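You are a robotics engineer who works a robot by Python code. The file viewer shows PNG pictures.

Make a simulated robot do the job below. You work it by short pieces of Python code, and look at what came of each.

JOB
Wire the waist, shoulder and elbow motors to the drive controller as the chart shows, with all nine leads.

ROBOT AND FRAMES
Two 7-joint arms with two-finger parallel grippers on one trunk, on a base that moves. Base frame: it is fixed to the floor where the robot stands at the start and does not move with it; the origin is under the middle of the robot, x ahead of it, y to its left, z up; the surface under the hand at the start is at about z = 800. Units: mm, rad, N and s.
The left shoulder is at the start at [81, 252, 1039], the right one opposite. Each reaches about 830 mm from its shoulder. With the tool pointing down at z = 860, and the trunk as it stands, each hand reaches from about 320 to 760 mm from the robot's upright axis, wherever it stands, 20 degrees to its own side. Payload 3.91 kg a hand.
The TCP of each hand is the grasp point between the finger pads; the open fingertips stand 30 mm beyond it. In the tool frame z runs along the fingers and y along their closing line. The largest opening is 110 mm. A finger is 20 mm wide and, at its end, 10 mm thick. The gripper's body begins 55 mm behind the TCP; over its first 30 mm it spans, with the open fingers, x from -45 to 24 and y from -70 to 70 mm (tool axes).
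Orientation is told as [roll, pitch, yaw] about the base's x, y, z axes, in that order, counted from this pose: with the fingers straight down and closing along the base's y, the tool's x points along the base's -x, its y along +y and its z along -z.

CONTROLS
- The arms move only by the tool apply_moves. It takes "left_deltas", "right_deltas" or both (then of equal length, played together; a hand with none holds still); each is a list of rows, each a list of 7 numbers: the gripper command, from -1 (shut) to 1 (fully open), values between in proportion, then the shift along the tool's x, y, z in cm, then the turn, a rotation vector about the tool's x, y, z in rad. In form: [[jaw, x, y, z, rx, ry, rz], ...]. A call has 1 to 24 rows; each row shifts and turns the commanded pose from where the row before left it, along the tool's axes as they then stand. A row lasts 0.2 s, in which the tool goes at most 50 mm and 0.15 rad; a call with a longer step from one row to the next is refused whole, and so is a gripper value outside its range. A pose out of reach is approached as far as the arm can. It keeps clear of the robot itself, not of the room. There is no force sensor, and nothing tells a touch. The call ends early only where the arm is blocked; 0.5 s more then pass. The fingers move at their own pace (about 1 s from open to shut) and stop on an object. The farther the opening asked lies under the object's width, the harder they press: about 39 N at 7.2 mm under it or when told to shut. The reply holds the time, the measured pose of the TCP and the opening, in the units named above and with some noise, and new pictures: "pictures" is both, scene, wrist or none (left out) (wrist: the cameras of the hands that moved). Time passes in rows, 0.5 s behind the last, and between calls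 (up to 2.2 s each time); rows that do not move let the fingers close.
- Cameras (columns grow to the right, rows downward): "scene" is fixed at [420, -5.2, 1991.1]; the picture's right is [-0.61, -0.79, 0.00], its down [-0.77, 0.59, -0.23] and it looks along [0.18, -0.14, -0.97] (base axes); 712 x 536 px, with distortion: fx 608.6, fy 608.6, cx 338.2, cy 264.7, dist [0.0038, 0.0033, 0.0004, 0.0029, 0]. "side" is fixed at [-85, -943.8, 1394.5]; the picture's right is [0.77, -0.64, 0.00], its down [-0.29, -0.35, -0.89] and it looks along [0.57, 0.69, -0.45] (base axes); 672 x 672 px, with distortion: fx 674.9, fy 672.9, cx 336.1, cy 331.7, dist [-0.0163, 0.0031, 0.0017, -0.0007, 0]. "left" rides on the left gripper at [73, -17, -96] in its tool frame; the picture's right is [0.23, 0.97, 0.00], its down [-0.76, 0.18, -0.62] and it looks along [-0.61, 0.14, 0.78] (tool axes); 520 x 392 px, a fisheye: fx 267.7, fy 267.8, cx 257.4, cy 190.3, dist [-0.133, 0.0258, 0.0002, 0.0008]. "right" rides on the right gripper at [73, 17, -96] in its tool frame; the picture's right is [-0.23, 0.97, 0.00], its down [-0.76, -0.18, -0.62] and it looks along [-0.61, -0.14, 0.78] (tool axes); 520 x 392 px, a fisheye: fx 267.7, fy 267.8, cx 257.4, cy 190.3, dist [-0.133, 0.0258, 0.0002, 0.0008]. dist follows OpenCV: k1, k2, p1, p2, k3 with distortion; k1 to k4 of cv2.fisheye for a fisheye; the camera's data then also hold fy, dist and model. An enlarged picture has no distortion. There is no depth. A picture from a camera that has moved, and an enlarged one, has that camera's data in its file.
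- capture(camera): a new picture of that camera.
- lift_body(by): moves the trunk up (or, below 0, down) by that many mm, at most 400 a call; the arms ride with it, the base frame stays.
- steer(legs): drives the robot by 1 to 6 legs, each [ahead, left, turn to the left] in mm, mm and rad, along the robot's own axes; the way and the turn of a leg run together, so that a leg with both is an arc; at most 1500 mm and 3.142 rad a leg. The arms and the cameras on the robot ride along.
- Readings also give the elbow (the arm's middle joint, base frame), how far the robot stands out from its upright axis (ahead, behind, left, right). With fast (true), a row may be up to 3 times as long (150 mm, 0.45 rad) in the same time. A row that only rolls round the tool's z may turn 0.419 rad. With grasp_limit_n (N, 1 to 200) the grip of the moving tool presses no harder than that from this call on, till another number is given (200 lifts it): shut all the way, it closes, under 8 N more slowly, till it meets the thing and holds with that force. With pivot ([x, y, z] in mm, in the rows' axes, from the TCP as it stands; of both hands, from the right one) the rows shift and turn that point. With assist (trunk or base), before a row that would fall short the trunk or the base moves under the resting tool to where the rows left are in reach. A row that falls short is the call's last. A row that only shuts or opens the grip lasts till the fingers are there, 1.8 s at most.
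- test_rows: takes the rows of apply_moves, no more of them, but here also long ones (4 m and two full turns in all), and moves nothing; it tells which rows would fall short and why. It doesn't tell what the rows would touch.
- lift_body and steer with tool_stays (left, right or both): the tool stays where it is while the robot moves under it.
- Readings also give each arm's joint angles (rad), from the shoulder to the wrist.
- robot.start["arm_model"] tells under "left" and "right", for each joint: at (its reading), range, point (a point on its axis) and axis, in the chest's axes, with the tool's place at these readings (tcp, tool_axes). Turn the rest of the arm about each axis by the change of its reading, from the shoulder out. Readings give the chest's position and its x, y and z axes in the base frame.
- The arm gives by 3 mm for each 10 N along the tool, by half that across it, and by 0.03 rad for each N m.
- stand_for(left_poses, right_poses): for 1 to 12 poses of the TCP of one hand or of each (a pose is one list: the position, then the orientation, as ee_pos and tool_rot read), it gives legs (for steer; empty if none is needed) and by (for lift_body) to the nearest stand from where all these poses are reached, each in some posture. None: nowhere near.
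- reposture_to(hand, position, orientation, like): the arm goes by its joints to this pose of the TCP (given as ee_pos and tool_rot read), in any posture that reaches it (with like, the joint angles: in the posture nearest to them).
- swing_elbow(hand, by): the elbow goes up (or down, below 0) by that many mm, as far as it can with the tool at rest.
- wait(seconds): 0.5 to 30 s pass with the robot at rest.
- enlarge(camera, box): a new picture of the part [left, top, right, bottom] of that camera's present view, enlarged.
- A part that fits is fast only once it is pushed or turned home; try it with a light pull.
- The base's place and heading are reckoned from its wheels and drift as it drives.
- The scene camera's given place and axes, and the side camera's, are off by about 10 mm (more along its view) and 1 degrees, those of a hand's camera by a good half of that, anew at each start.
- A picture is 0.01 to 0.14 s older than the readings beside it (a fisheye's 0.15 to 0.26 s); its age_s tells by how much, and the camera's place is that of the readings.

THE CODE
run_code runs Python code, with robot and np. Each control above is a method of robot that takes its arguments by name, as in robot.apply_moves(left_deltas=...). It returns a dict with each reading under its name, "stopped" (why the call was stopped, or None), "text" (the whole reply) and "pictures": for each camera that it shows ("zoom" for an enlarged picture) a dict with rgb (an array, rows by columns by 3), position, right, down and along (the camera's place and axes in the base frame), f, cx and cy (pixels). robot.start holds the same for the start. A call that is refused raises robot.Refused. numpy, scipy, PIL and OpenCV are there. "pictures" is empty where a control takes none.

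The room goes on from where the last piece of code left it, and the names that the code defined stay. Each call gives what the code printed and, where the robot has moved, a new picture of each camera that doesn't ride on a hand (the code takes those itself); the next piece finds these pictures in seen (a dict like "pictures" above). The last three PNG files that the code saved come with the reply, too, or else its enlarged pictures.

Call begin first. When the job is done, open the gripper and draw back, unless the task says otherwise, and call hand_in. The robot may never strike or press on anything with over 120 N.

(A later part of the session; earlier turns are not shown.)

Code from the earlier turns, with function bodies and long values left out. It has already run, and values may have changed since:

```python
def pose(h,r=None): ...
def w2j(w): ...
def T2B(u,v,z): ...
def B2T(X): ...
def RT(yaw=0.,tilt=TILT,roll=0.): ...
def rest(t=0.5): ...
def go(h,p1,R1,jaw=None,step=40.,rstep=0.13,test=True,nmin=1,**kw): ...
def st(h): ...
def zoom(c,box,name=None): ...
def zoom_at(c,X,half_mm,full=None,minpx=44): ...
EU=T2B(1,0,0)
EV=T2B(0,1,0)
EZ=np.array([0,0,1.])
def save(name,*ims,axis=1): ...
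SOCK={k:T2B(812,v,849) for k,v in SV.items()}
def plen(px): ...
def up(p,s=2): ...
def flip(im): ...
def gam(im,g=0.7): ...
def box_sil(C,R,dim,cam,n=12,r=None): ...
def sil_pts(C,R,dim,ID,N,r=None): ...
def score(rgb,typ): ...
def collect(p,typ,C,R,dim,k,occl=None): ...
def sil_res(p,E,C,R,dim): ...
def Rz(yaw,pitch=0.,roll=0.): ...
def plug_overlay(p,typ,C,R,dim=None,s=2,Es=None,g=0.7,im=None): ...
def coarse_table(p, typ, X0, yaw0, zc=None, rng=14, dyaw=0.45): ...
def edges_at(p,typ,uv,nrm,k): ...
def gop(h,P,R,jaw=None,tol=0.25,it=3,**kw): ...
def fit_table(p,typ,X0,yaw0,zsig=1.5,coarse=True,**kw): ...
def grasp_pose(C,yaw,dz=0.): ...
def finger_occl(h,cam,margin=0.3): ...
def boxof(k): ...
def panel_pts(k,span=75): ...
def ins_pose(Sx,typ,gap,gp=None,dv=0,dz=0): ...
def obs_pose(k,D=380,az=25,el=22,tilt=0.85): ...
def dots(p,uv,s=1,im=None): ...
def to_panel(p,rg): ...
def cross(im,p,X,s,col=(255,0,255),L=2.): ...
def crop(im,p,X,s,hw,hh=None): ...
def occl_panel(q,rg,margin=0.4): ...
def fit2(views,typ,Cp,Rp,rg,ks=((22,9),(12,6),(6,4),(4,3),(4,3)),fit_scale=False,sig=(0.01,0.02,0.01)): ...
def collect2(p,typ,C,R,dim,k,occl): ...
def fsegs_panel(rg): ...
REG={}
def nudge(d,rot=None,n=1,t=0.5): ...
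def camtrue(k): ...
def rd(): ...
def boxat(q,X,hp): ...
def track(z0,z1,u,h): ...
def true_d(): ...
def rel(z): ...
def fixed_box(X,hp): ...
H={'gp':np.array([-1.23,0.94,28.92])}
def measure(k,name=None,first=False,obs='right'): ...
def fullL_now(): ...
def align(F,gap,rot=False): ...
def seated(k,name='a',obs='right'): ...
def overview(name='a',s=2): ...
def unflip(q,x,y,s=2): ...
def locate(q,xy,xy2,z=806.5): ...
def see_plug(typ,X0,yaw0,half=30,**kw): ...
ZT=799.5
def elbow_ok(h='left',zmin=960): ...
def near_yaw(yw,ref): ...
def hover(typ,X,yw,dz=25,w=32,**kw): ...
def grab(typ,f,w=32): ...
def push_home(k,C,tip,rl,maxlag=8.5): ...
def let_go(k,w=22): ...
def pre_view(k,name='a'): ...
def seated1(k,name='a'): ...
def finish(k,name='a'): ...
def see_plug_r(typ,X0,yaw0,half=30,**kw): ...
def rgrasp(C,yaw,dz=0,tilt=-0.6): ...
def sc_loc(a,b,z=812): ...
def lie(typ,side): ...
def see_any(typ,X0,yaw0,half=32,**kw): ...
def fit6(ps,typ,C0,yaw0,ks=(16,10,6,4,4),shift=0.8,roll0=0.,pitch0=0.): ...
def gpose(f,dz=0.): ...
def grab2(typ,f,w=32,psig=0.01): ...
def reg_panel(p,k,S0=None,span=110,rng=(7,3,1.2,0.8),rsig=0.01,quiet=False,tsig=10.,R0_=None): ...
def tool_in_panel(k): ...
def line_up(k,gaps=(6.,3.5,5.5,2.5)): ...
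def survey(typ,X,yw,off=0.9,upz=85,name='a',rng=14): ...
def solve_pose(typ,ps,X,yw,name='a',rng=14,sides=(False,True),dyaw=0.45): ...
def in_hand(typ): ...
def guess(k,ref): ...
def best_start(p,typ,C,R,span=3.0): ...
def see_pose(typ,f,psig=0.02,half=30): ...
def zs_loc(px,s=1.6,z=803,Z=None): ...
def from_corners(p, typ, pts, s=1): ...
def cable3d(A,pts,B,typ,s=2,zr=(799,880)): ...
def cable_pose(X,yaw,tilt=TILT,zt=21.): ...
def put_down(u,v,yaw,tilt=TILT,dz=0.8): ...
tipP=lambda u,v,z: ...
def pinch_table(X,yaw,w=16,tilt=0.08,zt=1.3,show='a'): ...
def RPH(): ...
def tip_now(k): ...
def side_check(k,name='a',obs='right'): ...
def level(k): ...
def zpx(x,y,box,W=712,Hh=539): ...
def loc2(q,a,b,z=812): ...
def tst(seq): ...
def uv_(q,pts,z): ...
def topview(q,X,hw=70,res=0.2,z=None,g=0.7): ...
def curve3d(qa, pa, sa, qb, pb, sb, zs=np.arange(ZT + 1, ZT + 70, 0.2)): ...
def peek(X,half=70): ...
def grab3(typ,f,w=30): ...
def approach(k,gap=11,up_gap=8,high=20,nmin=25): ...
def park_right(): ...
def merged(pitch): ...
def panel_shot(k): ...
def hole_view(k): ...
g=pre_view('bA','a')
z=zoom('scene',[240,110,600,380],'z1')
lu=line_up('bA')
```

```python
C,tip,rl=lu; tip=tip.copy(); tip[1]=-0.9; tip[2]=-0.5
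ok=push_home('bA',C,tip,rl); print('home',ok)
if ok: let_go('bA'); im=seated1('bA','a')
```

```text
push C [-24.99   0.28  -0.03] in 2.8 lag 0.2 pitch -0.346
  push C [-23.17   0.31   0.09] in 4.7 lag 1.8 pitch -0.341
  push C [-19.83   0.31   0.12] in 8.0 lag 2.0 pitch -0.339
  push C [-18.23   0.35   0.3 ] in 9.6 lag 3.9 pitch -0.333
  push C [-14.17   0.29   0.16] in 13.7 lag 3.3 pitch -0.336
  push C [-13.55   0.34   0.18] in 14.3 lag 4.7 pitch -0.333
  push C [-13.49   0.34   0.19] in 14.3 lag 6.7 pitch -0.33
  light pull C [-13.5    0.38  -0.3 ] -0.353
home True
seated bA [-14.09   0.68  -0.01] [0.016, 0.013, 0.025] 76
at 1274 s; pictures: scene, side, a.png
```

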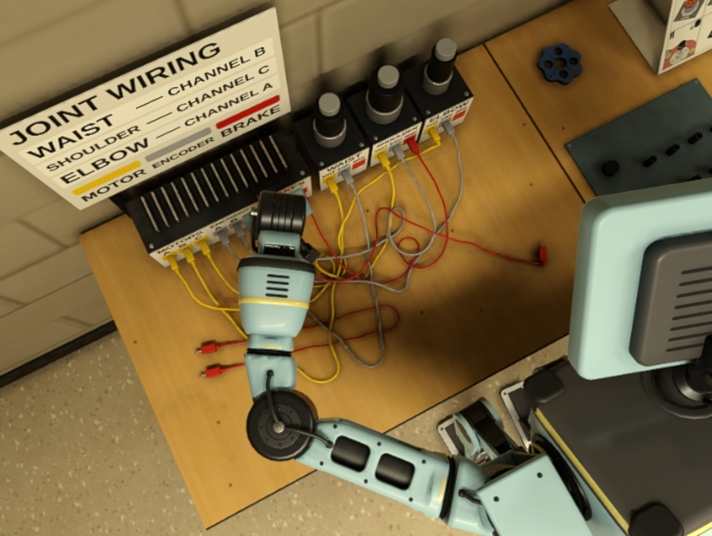

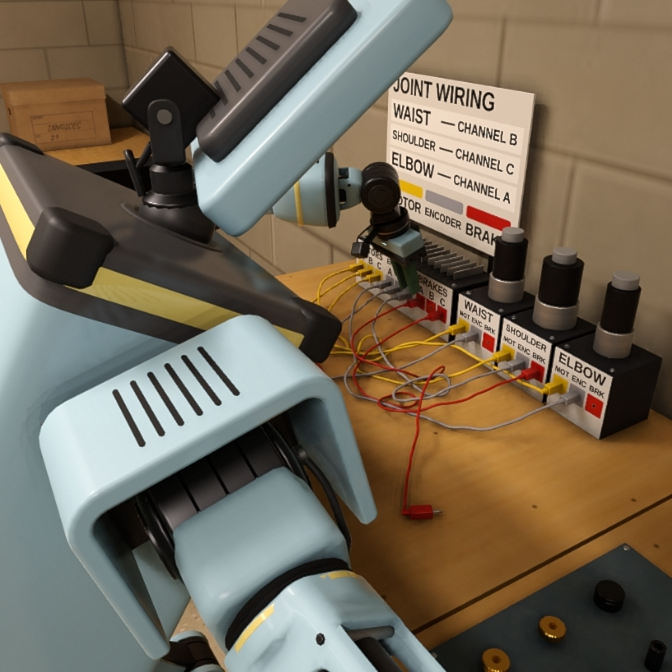

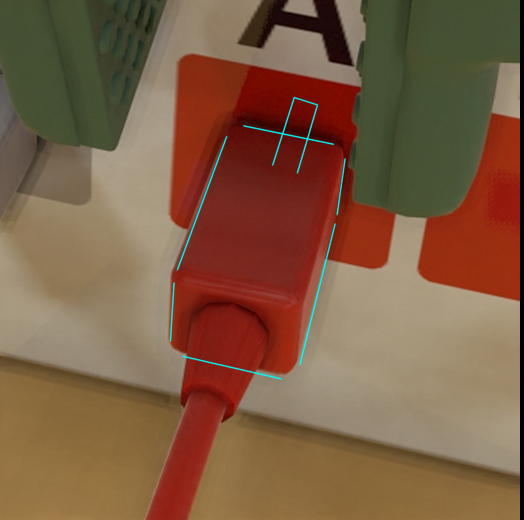

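```python
p,R=pose('left'); go('left',p+EZ*90-EU*40,R,step=30)
Xb,yb=loc2(z,(598,287),(596,263)); Xb=Xb+EU*6; print(B2T(Xb),yb)
go('left',T2B(560,-200,1020),RT(-0.5),jaw=w2j(60)); go('left',T2B(480,-400,960),RT(-1.2)); elbow_ok()
f=survey('b',Xb,yb,off=-0.8,upz=85,name='a',rng=10); st('left')
im,C0=topview(f['ps'][1],f['C'],45,0.15,z=ZT+6); save('b',im)
```

```text
[ 488.48 -433.25  806.  ] -0.4783881084470654
flat ypr [-0.457, -0.002, 0.004] [[488.6, -433.7, 803.8], [488.6, -433.3, 804.5]] err 0.34 n 123
side ypr [-0.465, -0.131, -0.021] [[485.5, -428.6, 810.6], [479.5, -430.2, 815.5]] err 0.97 n 111
left uvz [ 490.41 -432.25  877.  ] rpy [-0.005, -0.35, -0.477] w 69.9 q [1.951, 0.054, -1.55, 1.997, 1.087, -1.599, 1.44] elb [ 518. -103. 1036.] t 1282.2
at 1282 s; pictures: scene, side, a.png, b.png
```

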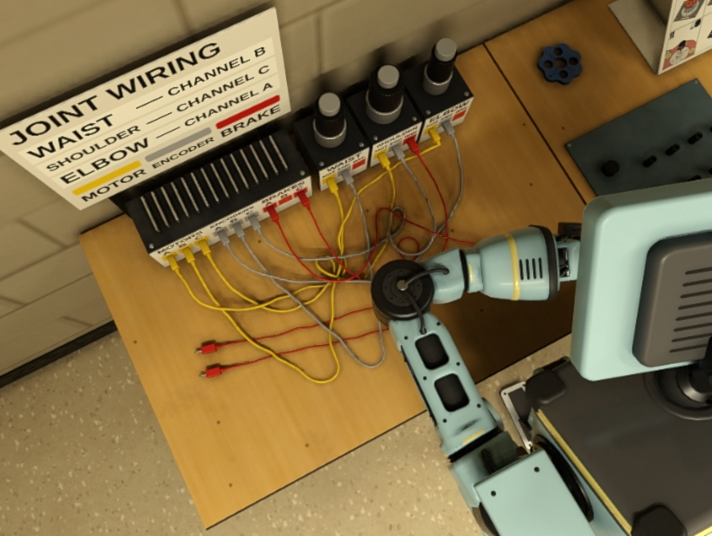

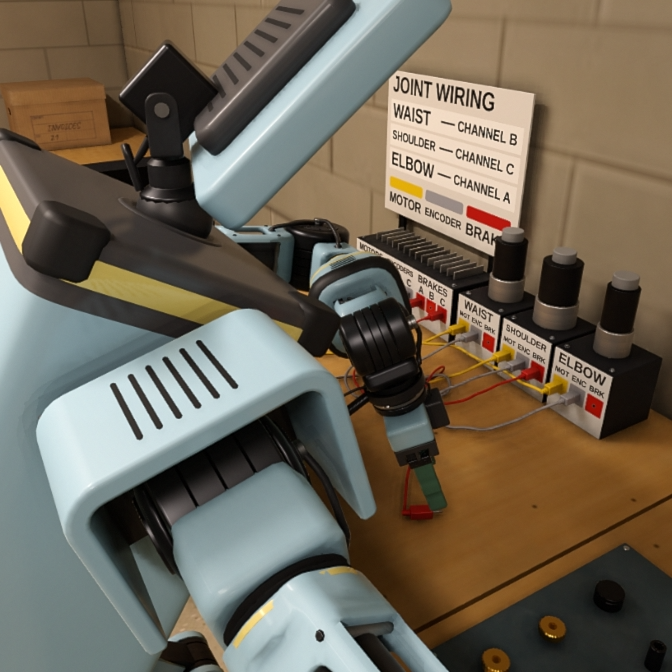

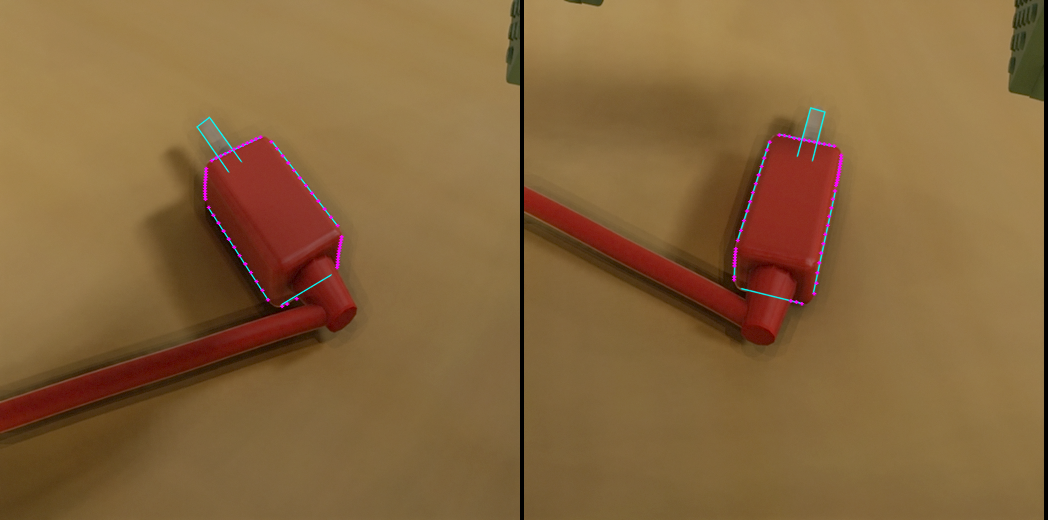

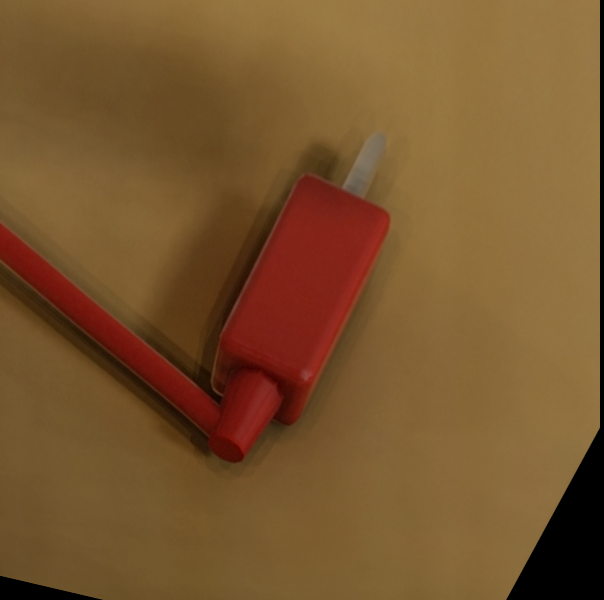

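```python
f['pitch']=0.; f['roll']=0.; f['C'][2]=804.9
ims=grab2('b',f,w=25); H['pitch']=0.; save('a',*ims); st('left')
```

```text
plug [ 490.24 -432.94  805.04] ypr [-0.455, 0.005, -0.008] med 0.46 n 62
plug [ 490.22 -433.98  804.54] ypr [-0.458, 0.007, -0.014] med 0.30 n 61
plug [ 489.15 -432.4   804.04] ypr [-0.458, 0.007, -0.021] med 0.20 n 55
before closing, in tool [-0.17  0.54 29.17]
width 13.9
in hand [-0.12  0.96 28.65] shift [-0.22  0.01  0.47] pitch 0.014 n 41 med 0.21
left uvz [ 481.6  -430.63  855.3 ] rpy [0.001, -0.358, -0.456] w 13.8 q [1.915, 0.047, -1.573, 2.025, 1.026, -1.625, 1.491] elb [ 513. -110. 1015.] t 1289.0
at 1289 s; pictures: scene, side, a.png
```

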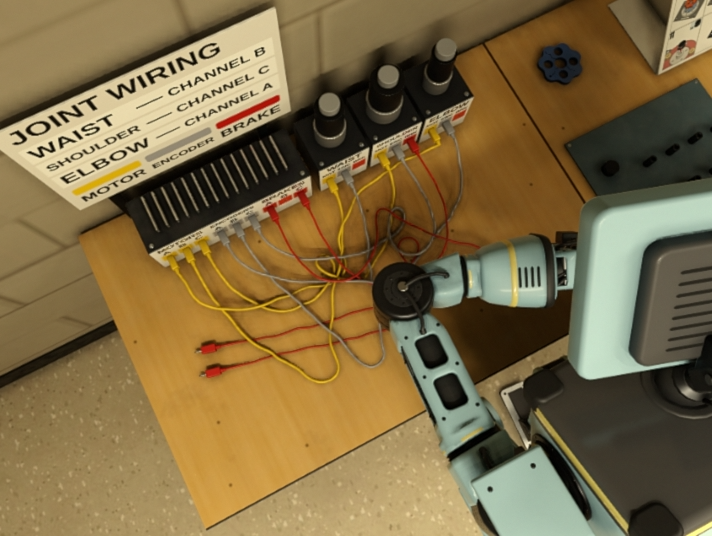

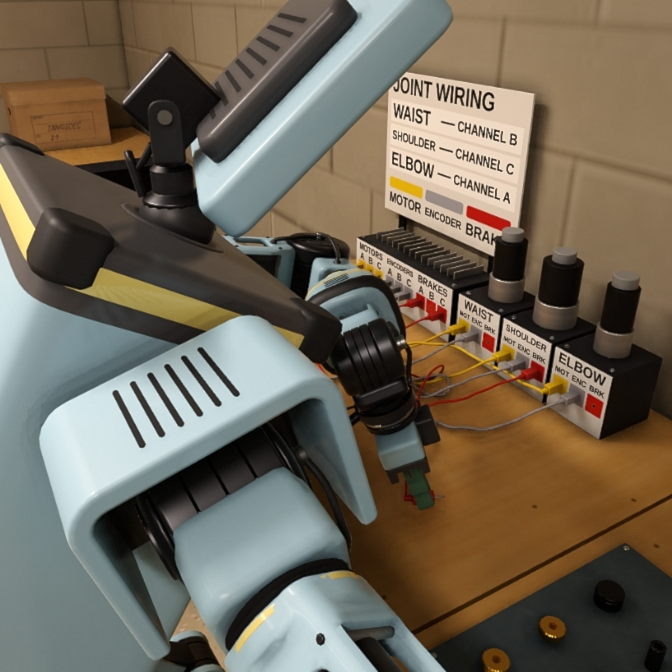

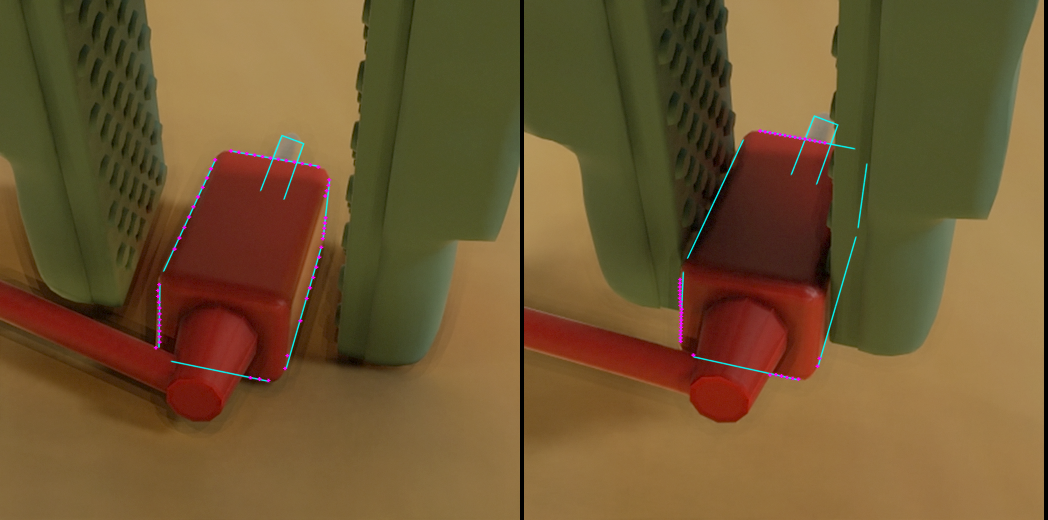

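```python
go('left',T2B(460,-500,900),RT(-0.5),step=15); rest(0.5)
go('left',T2B(600,-480,900),RT(-0.2),step=20); go('left',T2B(690,-430,930),RT(0),step=20); elbow_ok(); rest(0.5)
guess('bE','eE'); print(B2T(REG['left','bE'])); approach('bE',9); g=pre_view('bE','a'); print(H['gp'])
P,R=obs_pose('bE',D=360); go('right',P+EZ*80-EV*40,R,step=30); go('right',P,R,step=20); rest(0.6); st('right')
REG['right','bE']=REG['right','eE']+SOCK['bE']-SOCK['eE']; side_check('bE','b')
```

```text
[ 808.92 -412.45  848.45]
panel bE [ 809.68 -413.82  848.43] rot [-0.007, 0.007, 0.009] n 33 med 0.029 sd [0.74 0.06 0.46]
left uvz [ 763.49 -414.63  877.2 ] rpy [-0.009, -0.338, 0.013] w 13.4 q [2.012, -0.154, -1.435, 0.857, 1.108, -1.431, 1.025] elb [ 510. -173. 1047.] t 1300.0
tip [-8.54 -1.49  1.12] 36 0.041
in hand [ 0.04  0.96 28.23] shift [-0.3   0.01  0.34] pitch 0.001 n 41 med 0.48
[-0.12  0.96 28.65]
right uvz [ 730.74 -616.95  977.5 ] rpy [0.003, -0.844, 1.13] w 5.8 q [-0.59, 2.187, 0.984, 1.51, 2.559, -0.794, -1.042] elb [ 386. -855. 1157.] t 1304.8
tip [-8.56 -1.27  1.15] px/mm 13.4
at 1305 s; pictures: scene, side, a.png, b.png
```

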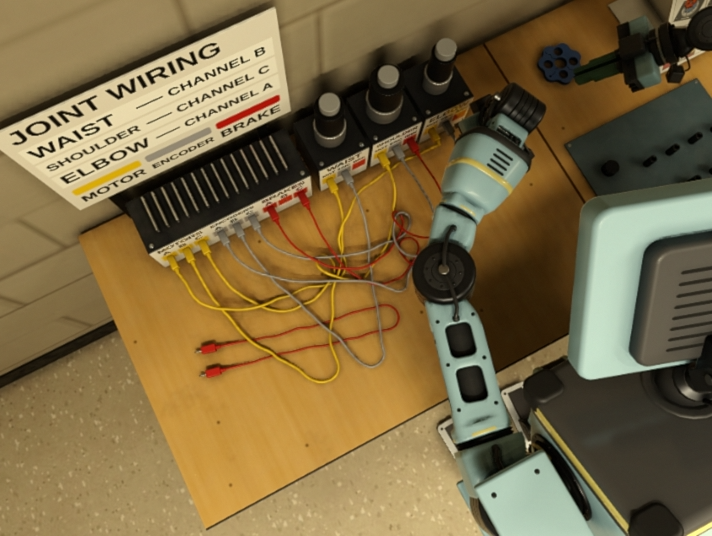

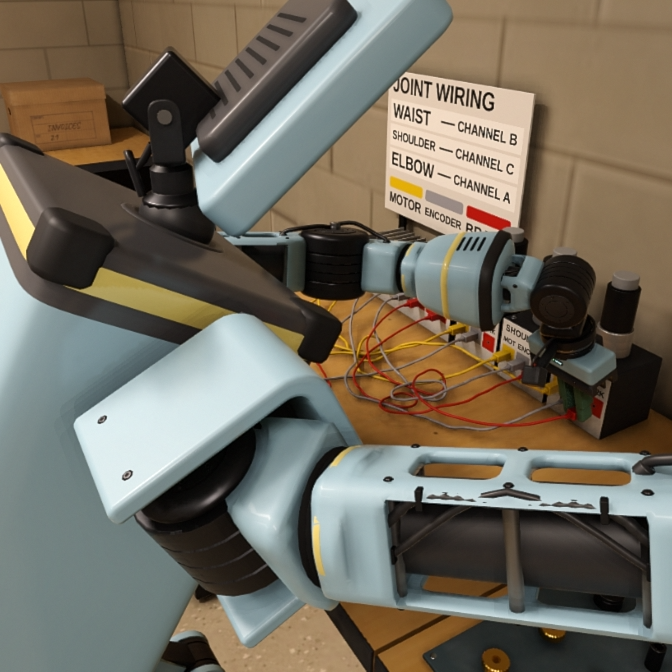

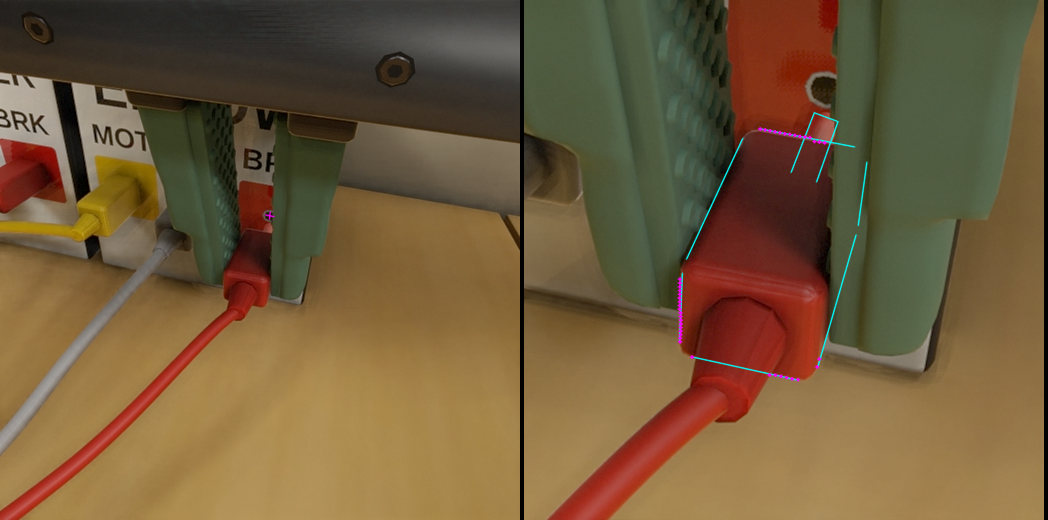

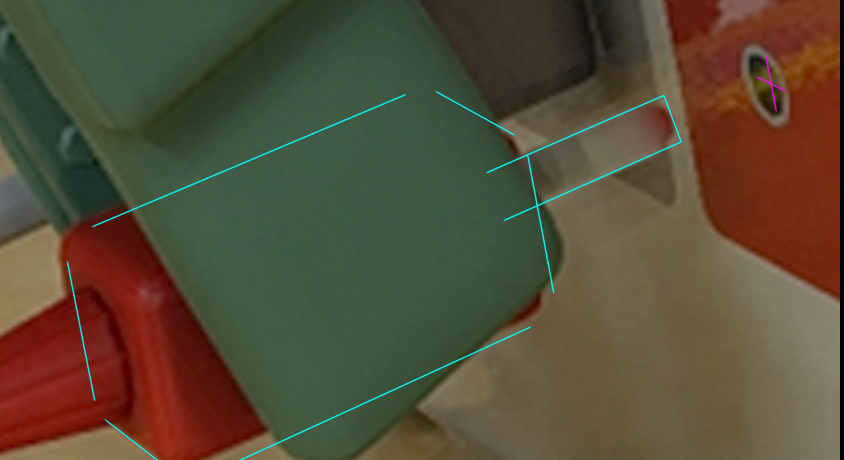

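```python
C,tip,rl=tip_now('bE'); nudge(rl['R']@(np.array([-7,0,0])-tip),t=0.6)
level('bE'); lu=line_up('bE'); side_check('bE','a'); save('b',hole_view('bE'))
```

```text
tip [-3.52 -0.31  0.97] aim [-2.7  -0.06  0.19] spread [0.49 0.48 0.62] 38 sd [0.68 0.12 0.37]
tip [-3.6  -0.38  1.04] px/mm 13.4
at 1311 s; pictures: scene, side, a.png, b.png
```

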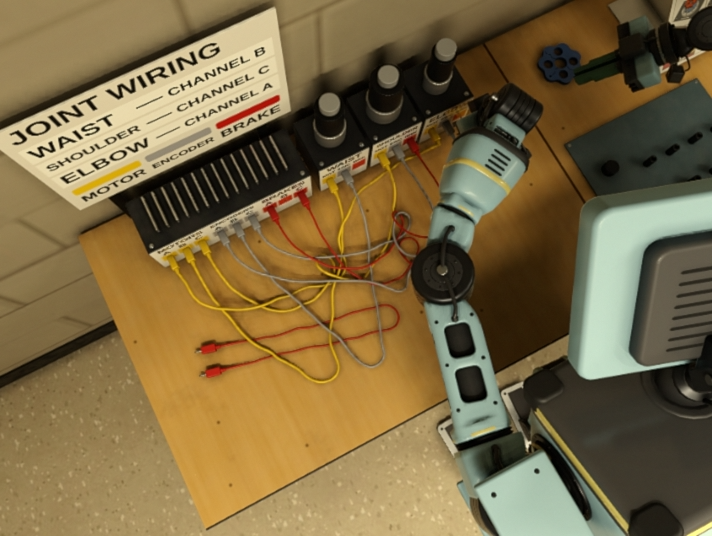

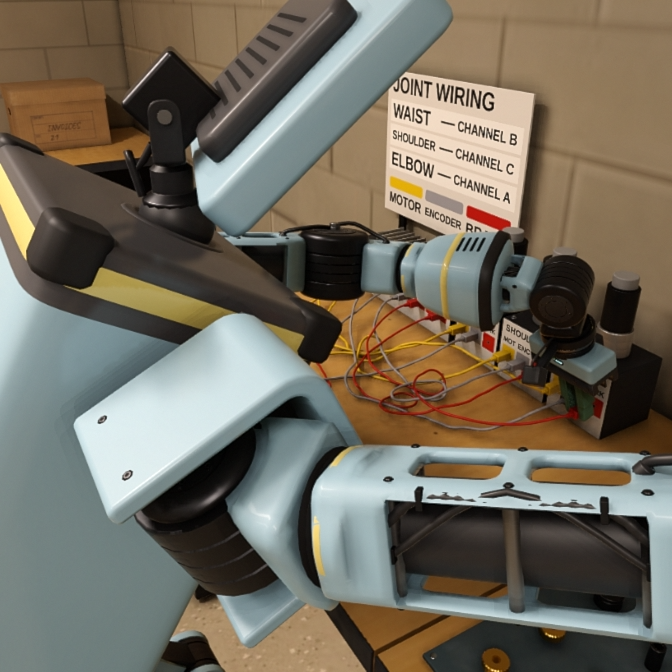

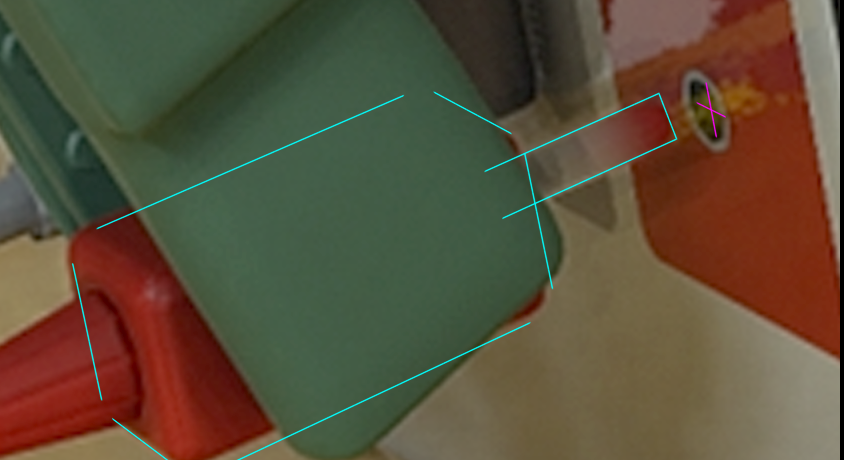

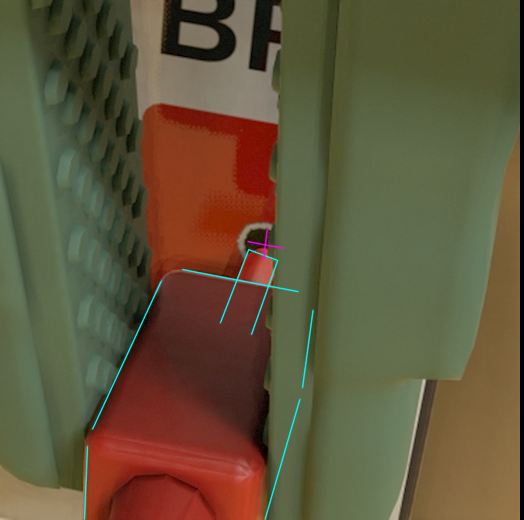

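```python
C,tip,rl=tip_now('bE'); tip=tip.copy(); tip[1]=-1.0; tip[2]=1.15
ok=push_home('bE',C,tip,rl); print('home',ok)
if ok: let_go('bE'); im=seated1('bE',None); save('a',im,flip(zoom_at('right',REG['right','bE']-EU*20,45)['rgb']))
else: side_check('bE','a')
```

```text
push C [-25.14   0.09  -0.1 ] in 2.7 lag 0.3 pitch -0.352
  push C [-22.09   0.2    0.39] in 5.7 lag 0.8 pitch -0.347
  push C [-19.76   0.12   0.22] in 8.1 lag 1.9 pitch -0.342
  push C [-18.23   0.12   0.36] in 9.6 lag 3.9 pitch -0.339
  push C [-14.29  -0.04   0.51] in 13.5 lag 3.5 pitch -0.343
  push C [-14.6   -0.18   0.74] in 13.2 lag 5.8 pitch -0.337
  push C [-14.    -0.07   0.58] in 13.8 lag 7.2 pitch -0.332
  push C [-14.2   -0.17   0.82] in 13.6 lag 9.4 pitch -0.325
  light pull C [-14.38   0.01   0.36] -0.354
home True
seated bE [-14.21   0.65   0.  ] [-0.014, 0.006, 0.005] 70
at 1328 s; pictures: scene, side, a.png
```

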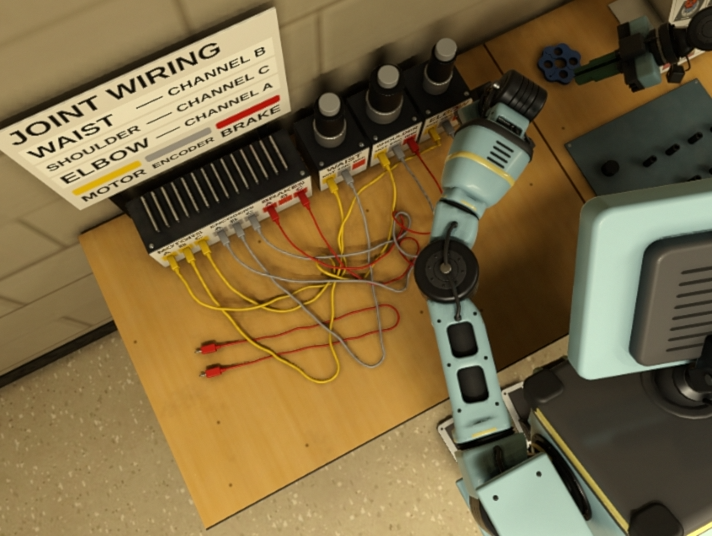

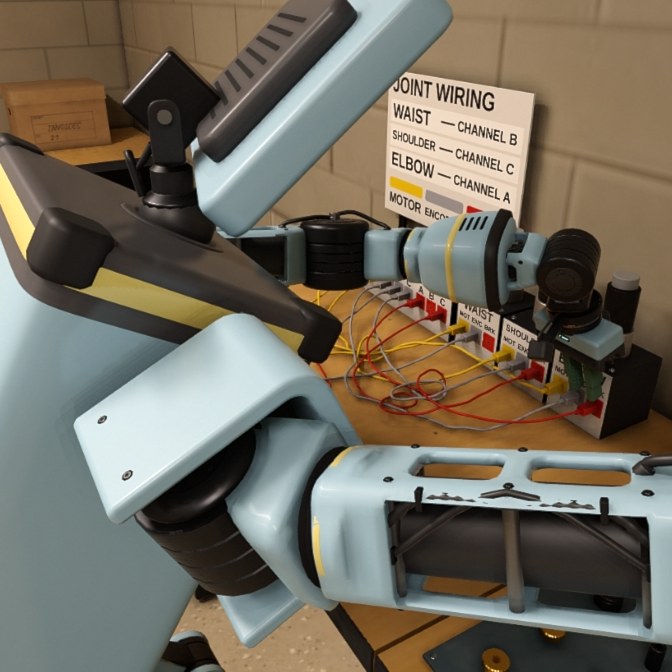

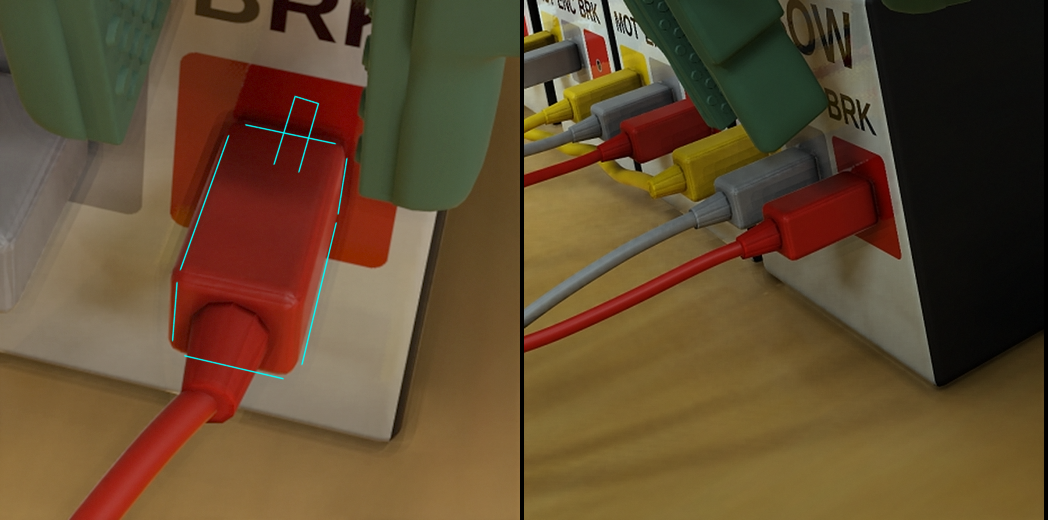

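```python
p,R=pose('right'); go('right',p+EZ*80-EU*70,R,step=30); go('right',T2B(560,-700,1100),RT(0.9,0.7),step=35); st('right')
p,R=pose('left'); go('left',p+EZ*90-EU*40,R,step=30)
go('left',T2B(640,-100,1020),RT(0.2),jaw=w2j(60)); rest(0.5)
z=zoom('scene',[170,310,270,400],'z1')
```

```text
right uvz [ 559.71 -700.78 1103.3 ] rpy [-0.008, -0.704, 0.903] w 5.8 q [0.157, 1.688, 0.843, 2.011, 2.1, -1.26, -0.33] elb [ 227. -922. 1133.] t 1330.5
at 1334 s; pictures: scene, side, z1.png
```

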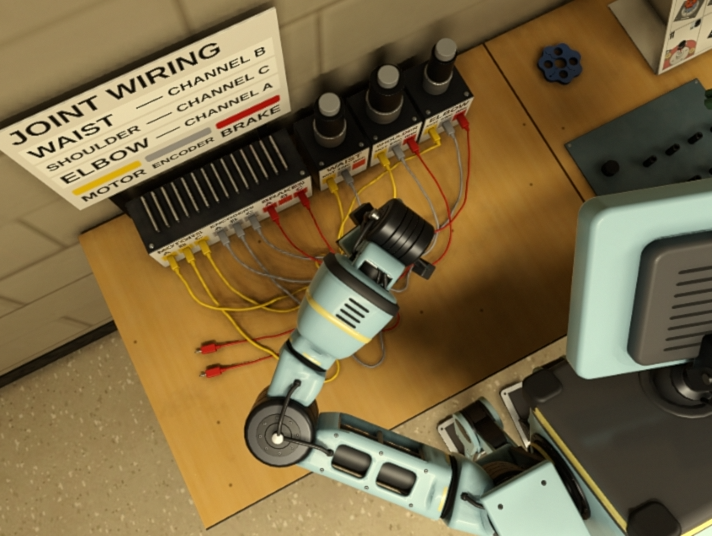

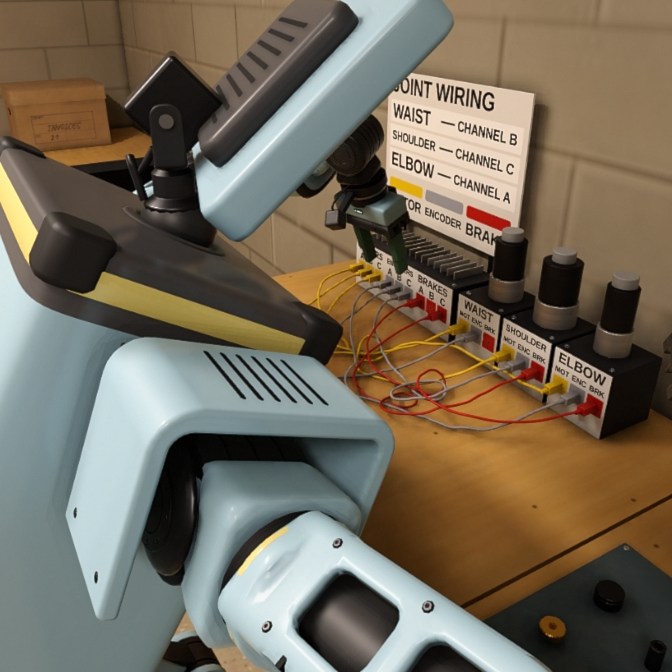

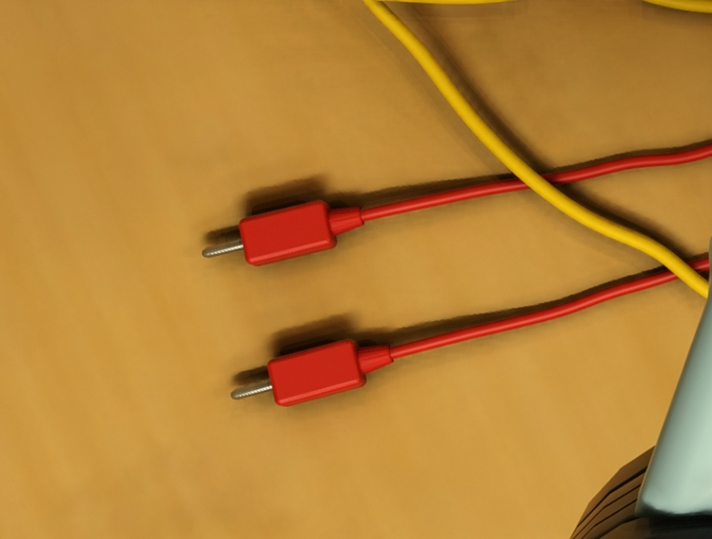

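```python
Xa,ya=loc2(z,(284,231),(205,251)); print(B2T(Xa),ya); Xb,yb=loc2(z,(314,372),(234,393)); print(B2T(Xb),yb)
go('left',T2B(620,180,980),RT(0.5)); elbow_ok()
f=survey('b',Xa,ya,off=-0.8,upz=85,name='b',rng=10); st('left')
assert f['bad']<0.8
f['pitch']=0.; f['roll']=0.; f['C'][2]=np.clip(f['C'][2],805,807)
ims=grab2('b',f,w=28); H['pitch']=0.; save('a',*ims); st('left')
```

```text
[621.24 236.19 806.  ] 1.3370562407045057
[576.11 246.59 806.  ] 1.3436836874325182
flat ypr [1.346, 0.012, -0.001] [[616.4, 234.2, 802.8], [615.5, 234.9, 803.0]] err 0.46 n 118
side ypr [1.36, -0.08, 0.001] [[613.2, 231.0, 808.3], [614.9, 229.6, 808.7]] err 0.87 n 108
left uvz [621.42 236.49 873.4 ] rpy [0.001, -0.348, 1.338] w 69.9 q [1.784, 1.295, -1.232, 1.562, 1.133, -1.595, 1.58] elb [ 301.  217. 1052.] t 1340.6
plug [614.65 236.52 805.08] ypr [1.337, 0.001, -0.008] med 0.23 n 57
plug [614.57 233.67 805.68] ypr [1.335, 0.004, -0.012] med 0.36 n 60
plug [613.99 235.73 805.02] ypr [1.331, 0.005, -0.018] med 0.20 n 59
plug [614.01 235.64 805.02] ypr [1.332, 0.007, -0.02] med 0.22 n 60
before closing, in tool [-0.7   1.48 28.97]
width 13.7
in hand [-0.45  0.95 28.41] shift [-0.42  0.    0.44] pitch 0.009 n 40 med 0.24
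left uvz [612.01 225.74 857.1 ] rpy [-0.001, -0.359, 1.335] w 13.7 q [1.794, 1.316, -1.302, 1.627, 1.129, -1.557, 1.646] elb [ 294.  222. 1048.] t 1348.2
at 1348 s; pictures: scene, side, b.png, a.png
```

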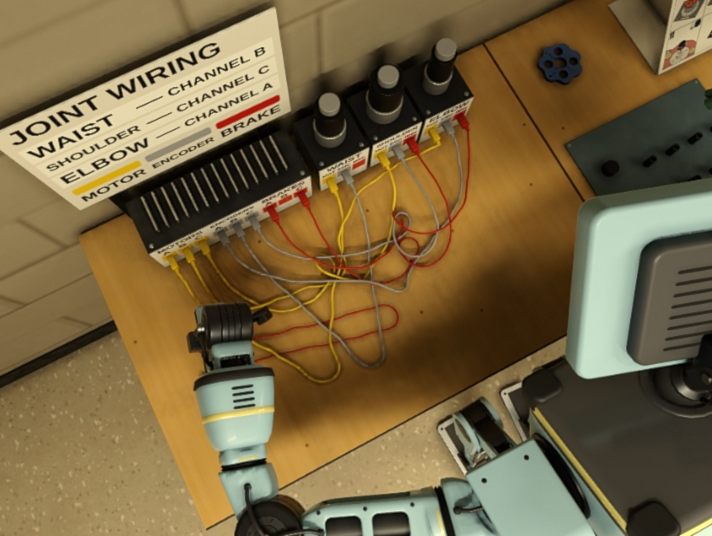

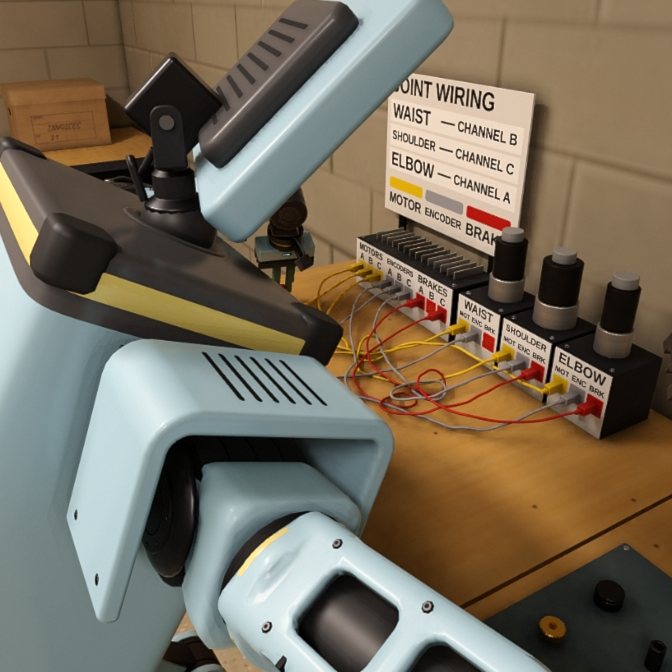

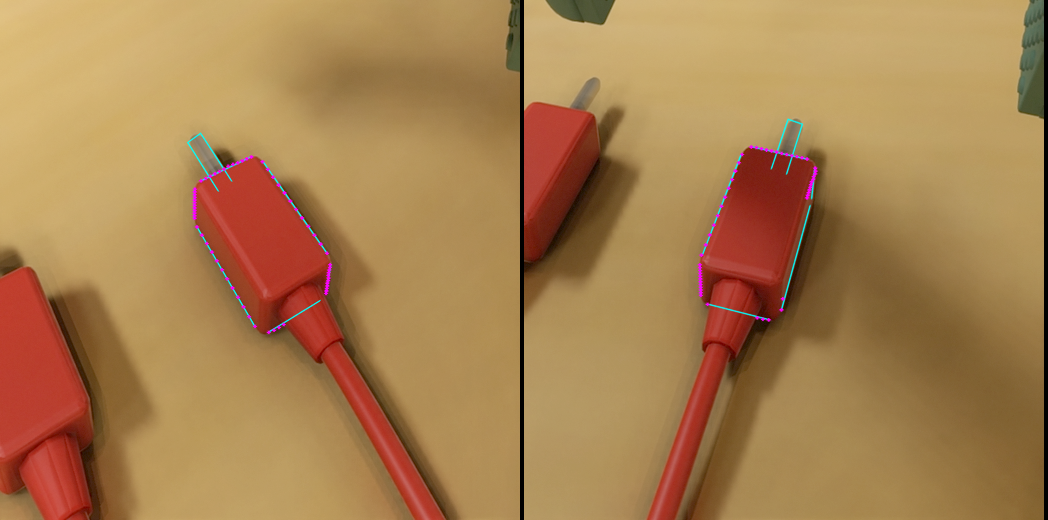

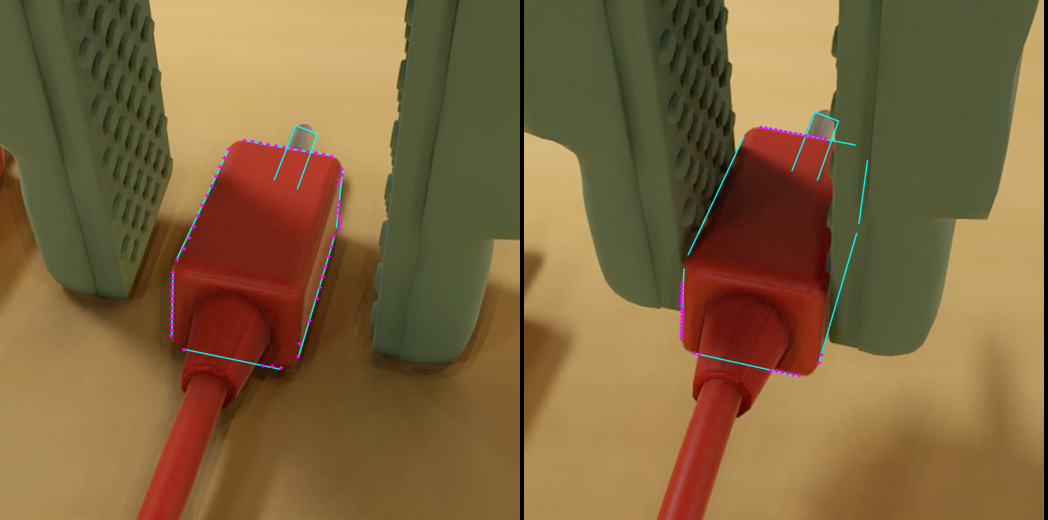

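```python
go('left',T2B(620,320,930),RT(1.3,0.5),step=15); rest(0.5); z=zoom('scene',[110,230,430,470],'z1')
go('left',T2B(620,370,1020),RT(1.2,0.6),step=15); rest(0.6); z=zoom('scene',[110,230,430,470],'z2'); st('left')
```

```text
left uvz [ 618.85  369.5  1017.3 ] rpy [0.006, -0.601, 1.191] w 13.7 q [2.077, 1.346, -1.204, 1.318, 0.932, -1.607, 1.049] elb [ 288.  225. 1083.] t 1353.1
at 1353 s; pictures: scene, side, z1.png, z2.png
```

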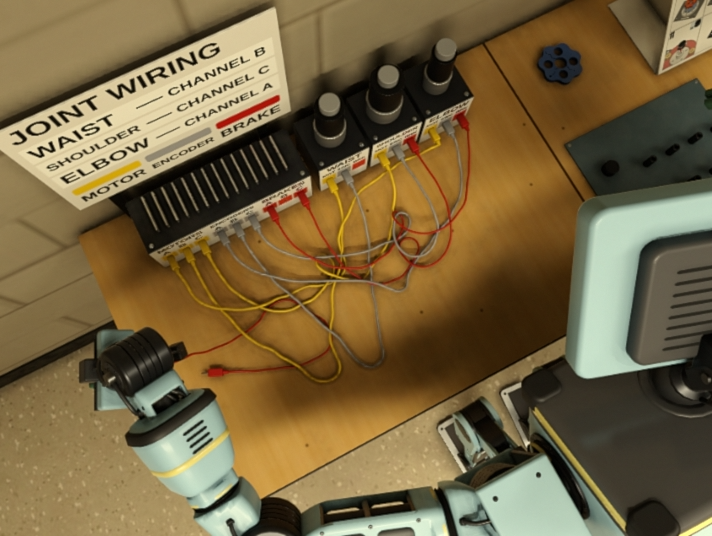

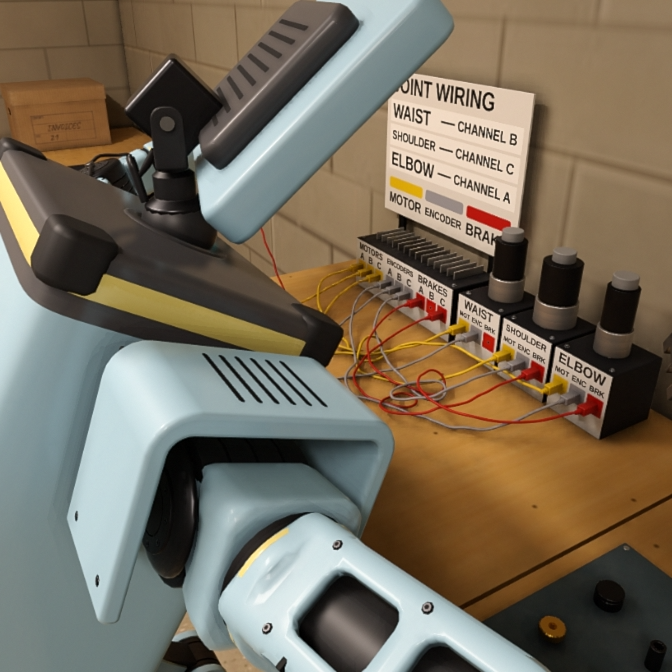

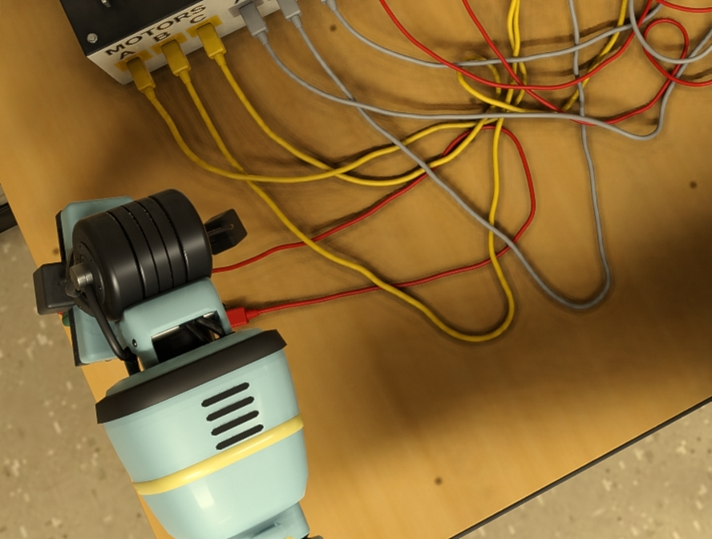

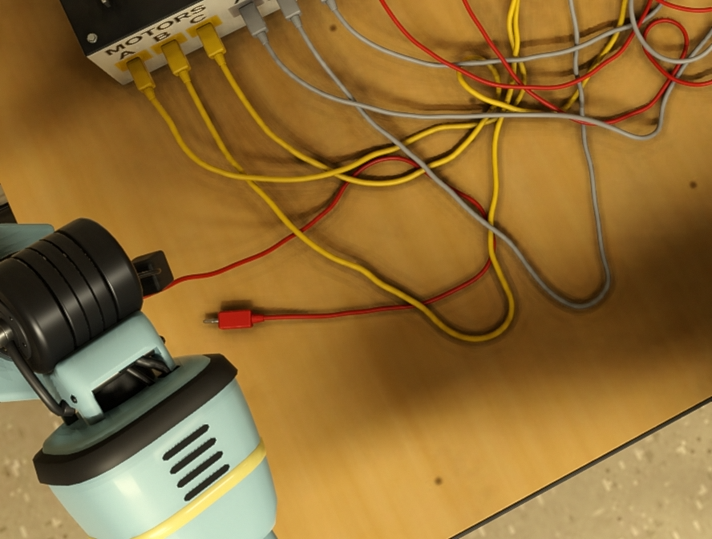

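```python
go('left',T2B(610,400,1160),RT(1.0,0.7),step=15); rest(0.6); z=zoom('scene',[110,230,430,470],'z1'); st('left')
```

```text
left uvz [ 610.29  399.68 1161.3 ] rpy [0.001, -0.702, 0.995] w 13.7 q [2.342, 1.243, -1.049, 1.107, 0.792, -1.693, 0.578] elb [ 309.  216. 1120.] t 1356.1
at 1356 s; pictures: scene, side, z1.png
```

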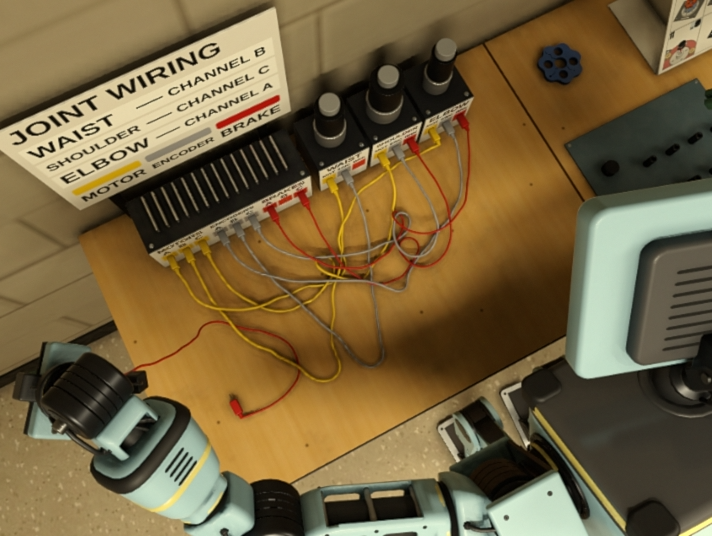

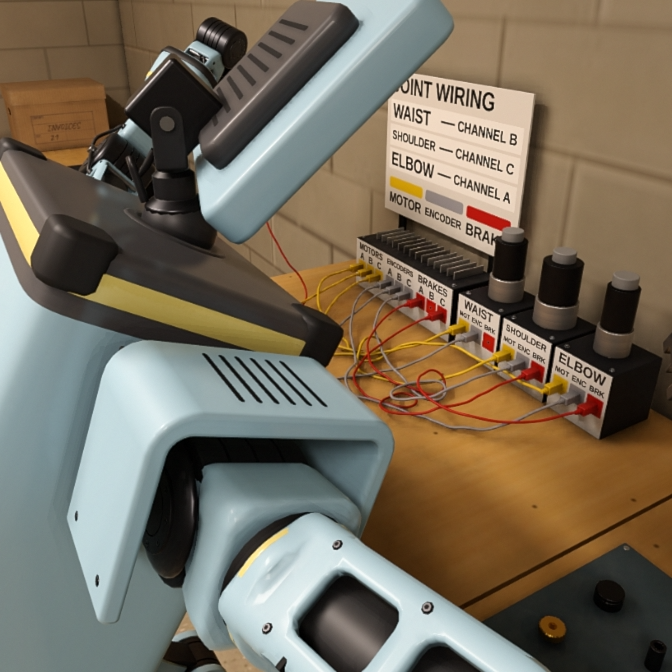

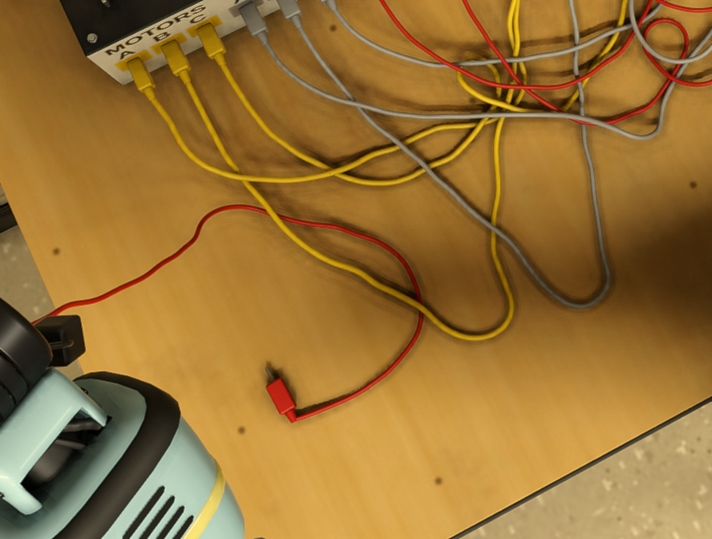

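```python
go('left',T2B(570,330,1240),RT(0.8,0.7),step=12); rest(0.6); z=zoom('scene',[110,230,430,470],'z1'); st('left')
a=robot.capture(camera='left')['pictures']['left']; save('a',flip(gam(up(a,2),0.8)))
```

```text
left uvz [ 570.68  329.32 1240.3 ] rpy [-0.0, -0.703, 0.807] w 13.7 q [2.498, 1.253, -0.993, 1.319, 0.883, -1.937, 0.487] elb [ 298.  216. 1140.] t 1359.1
at 1359 s; pictures: scene, side, z1.png, a.png
```

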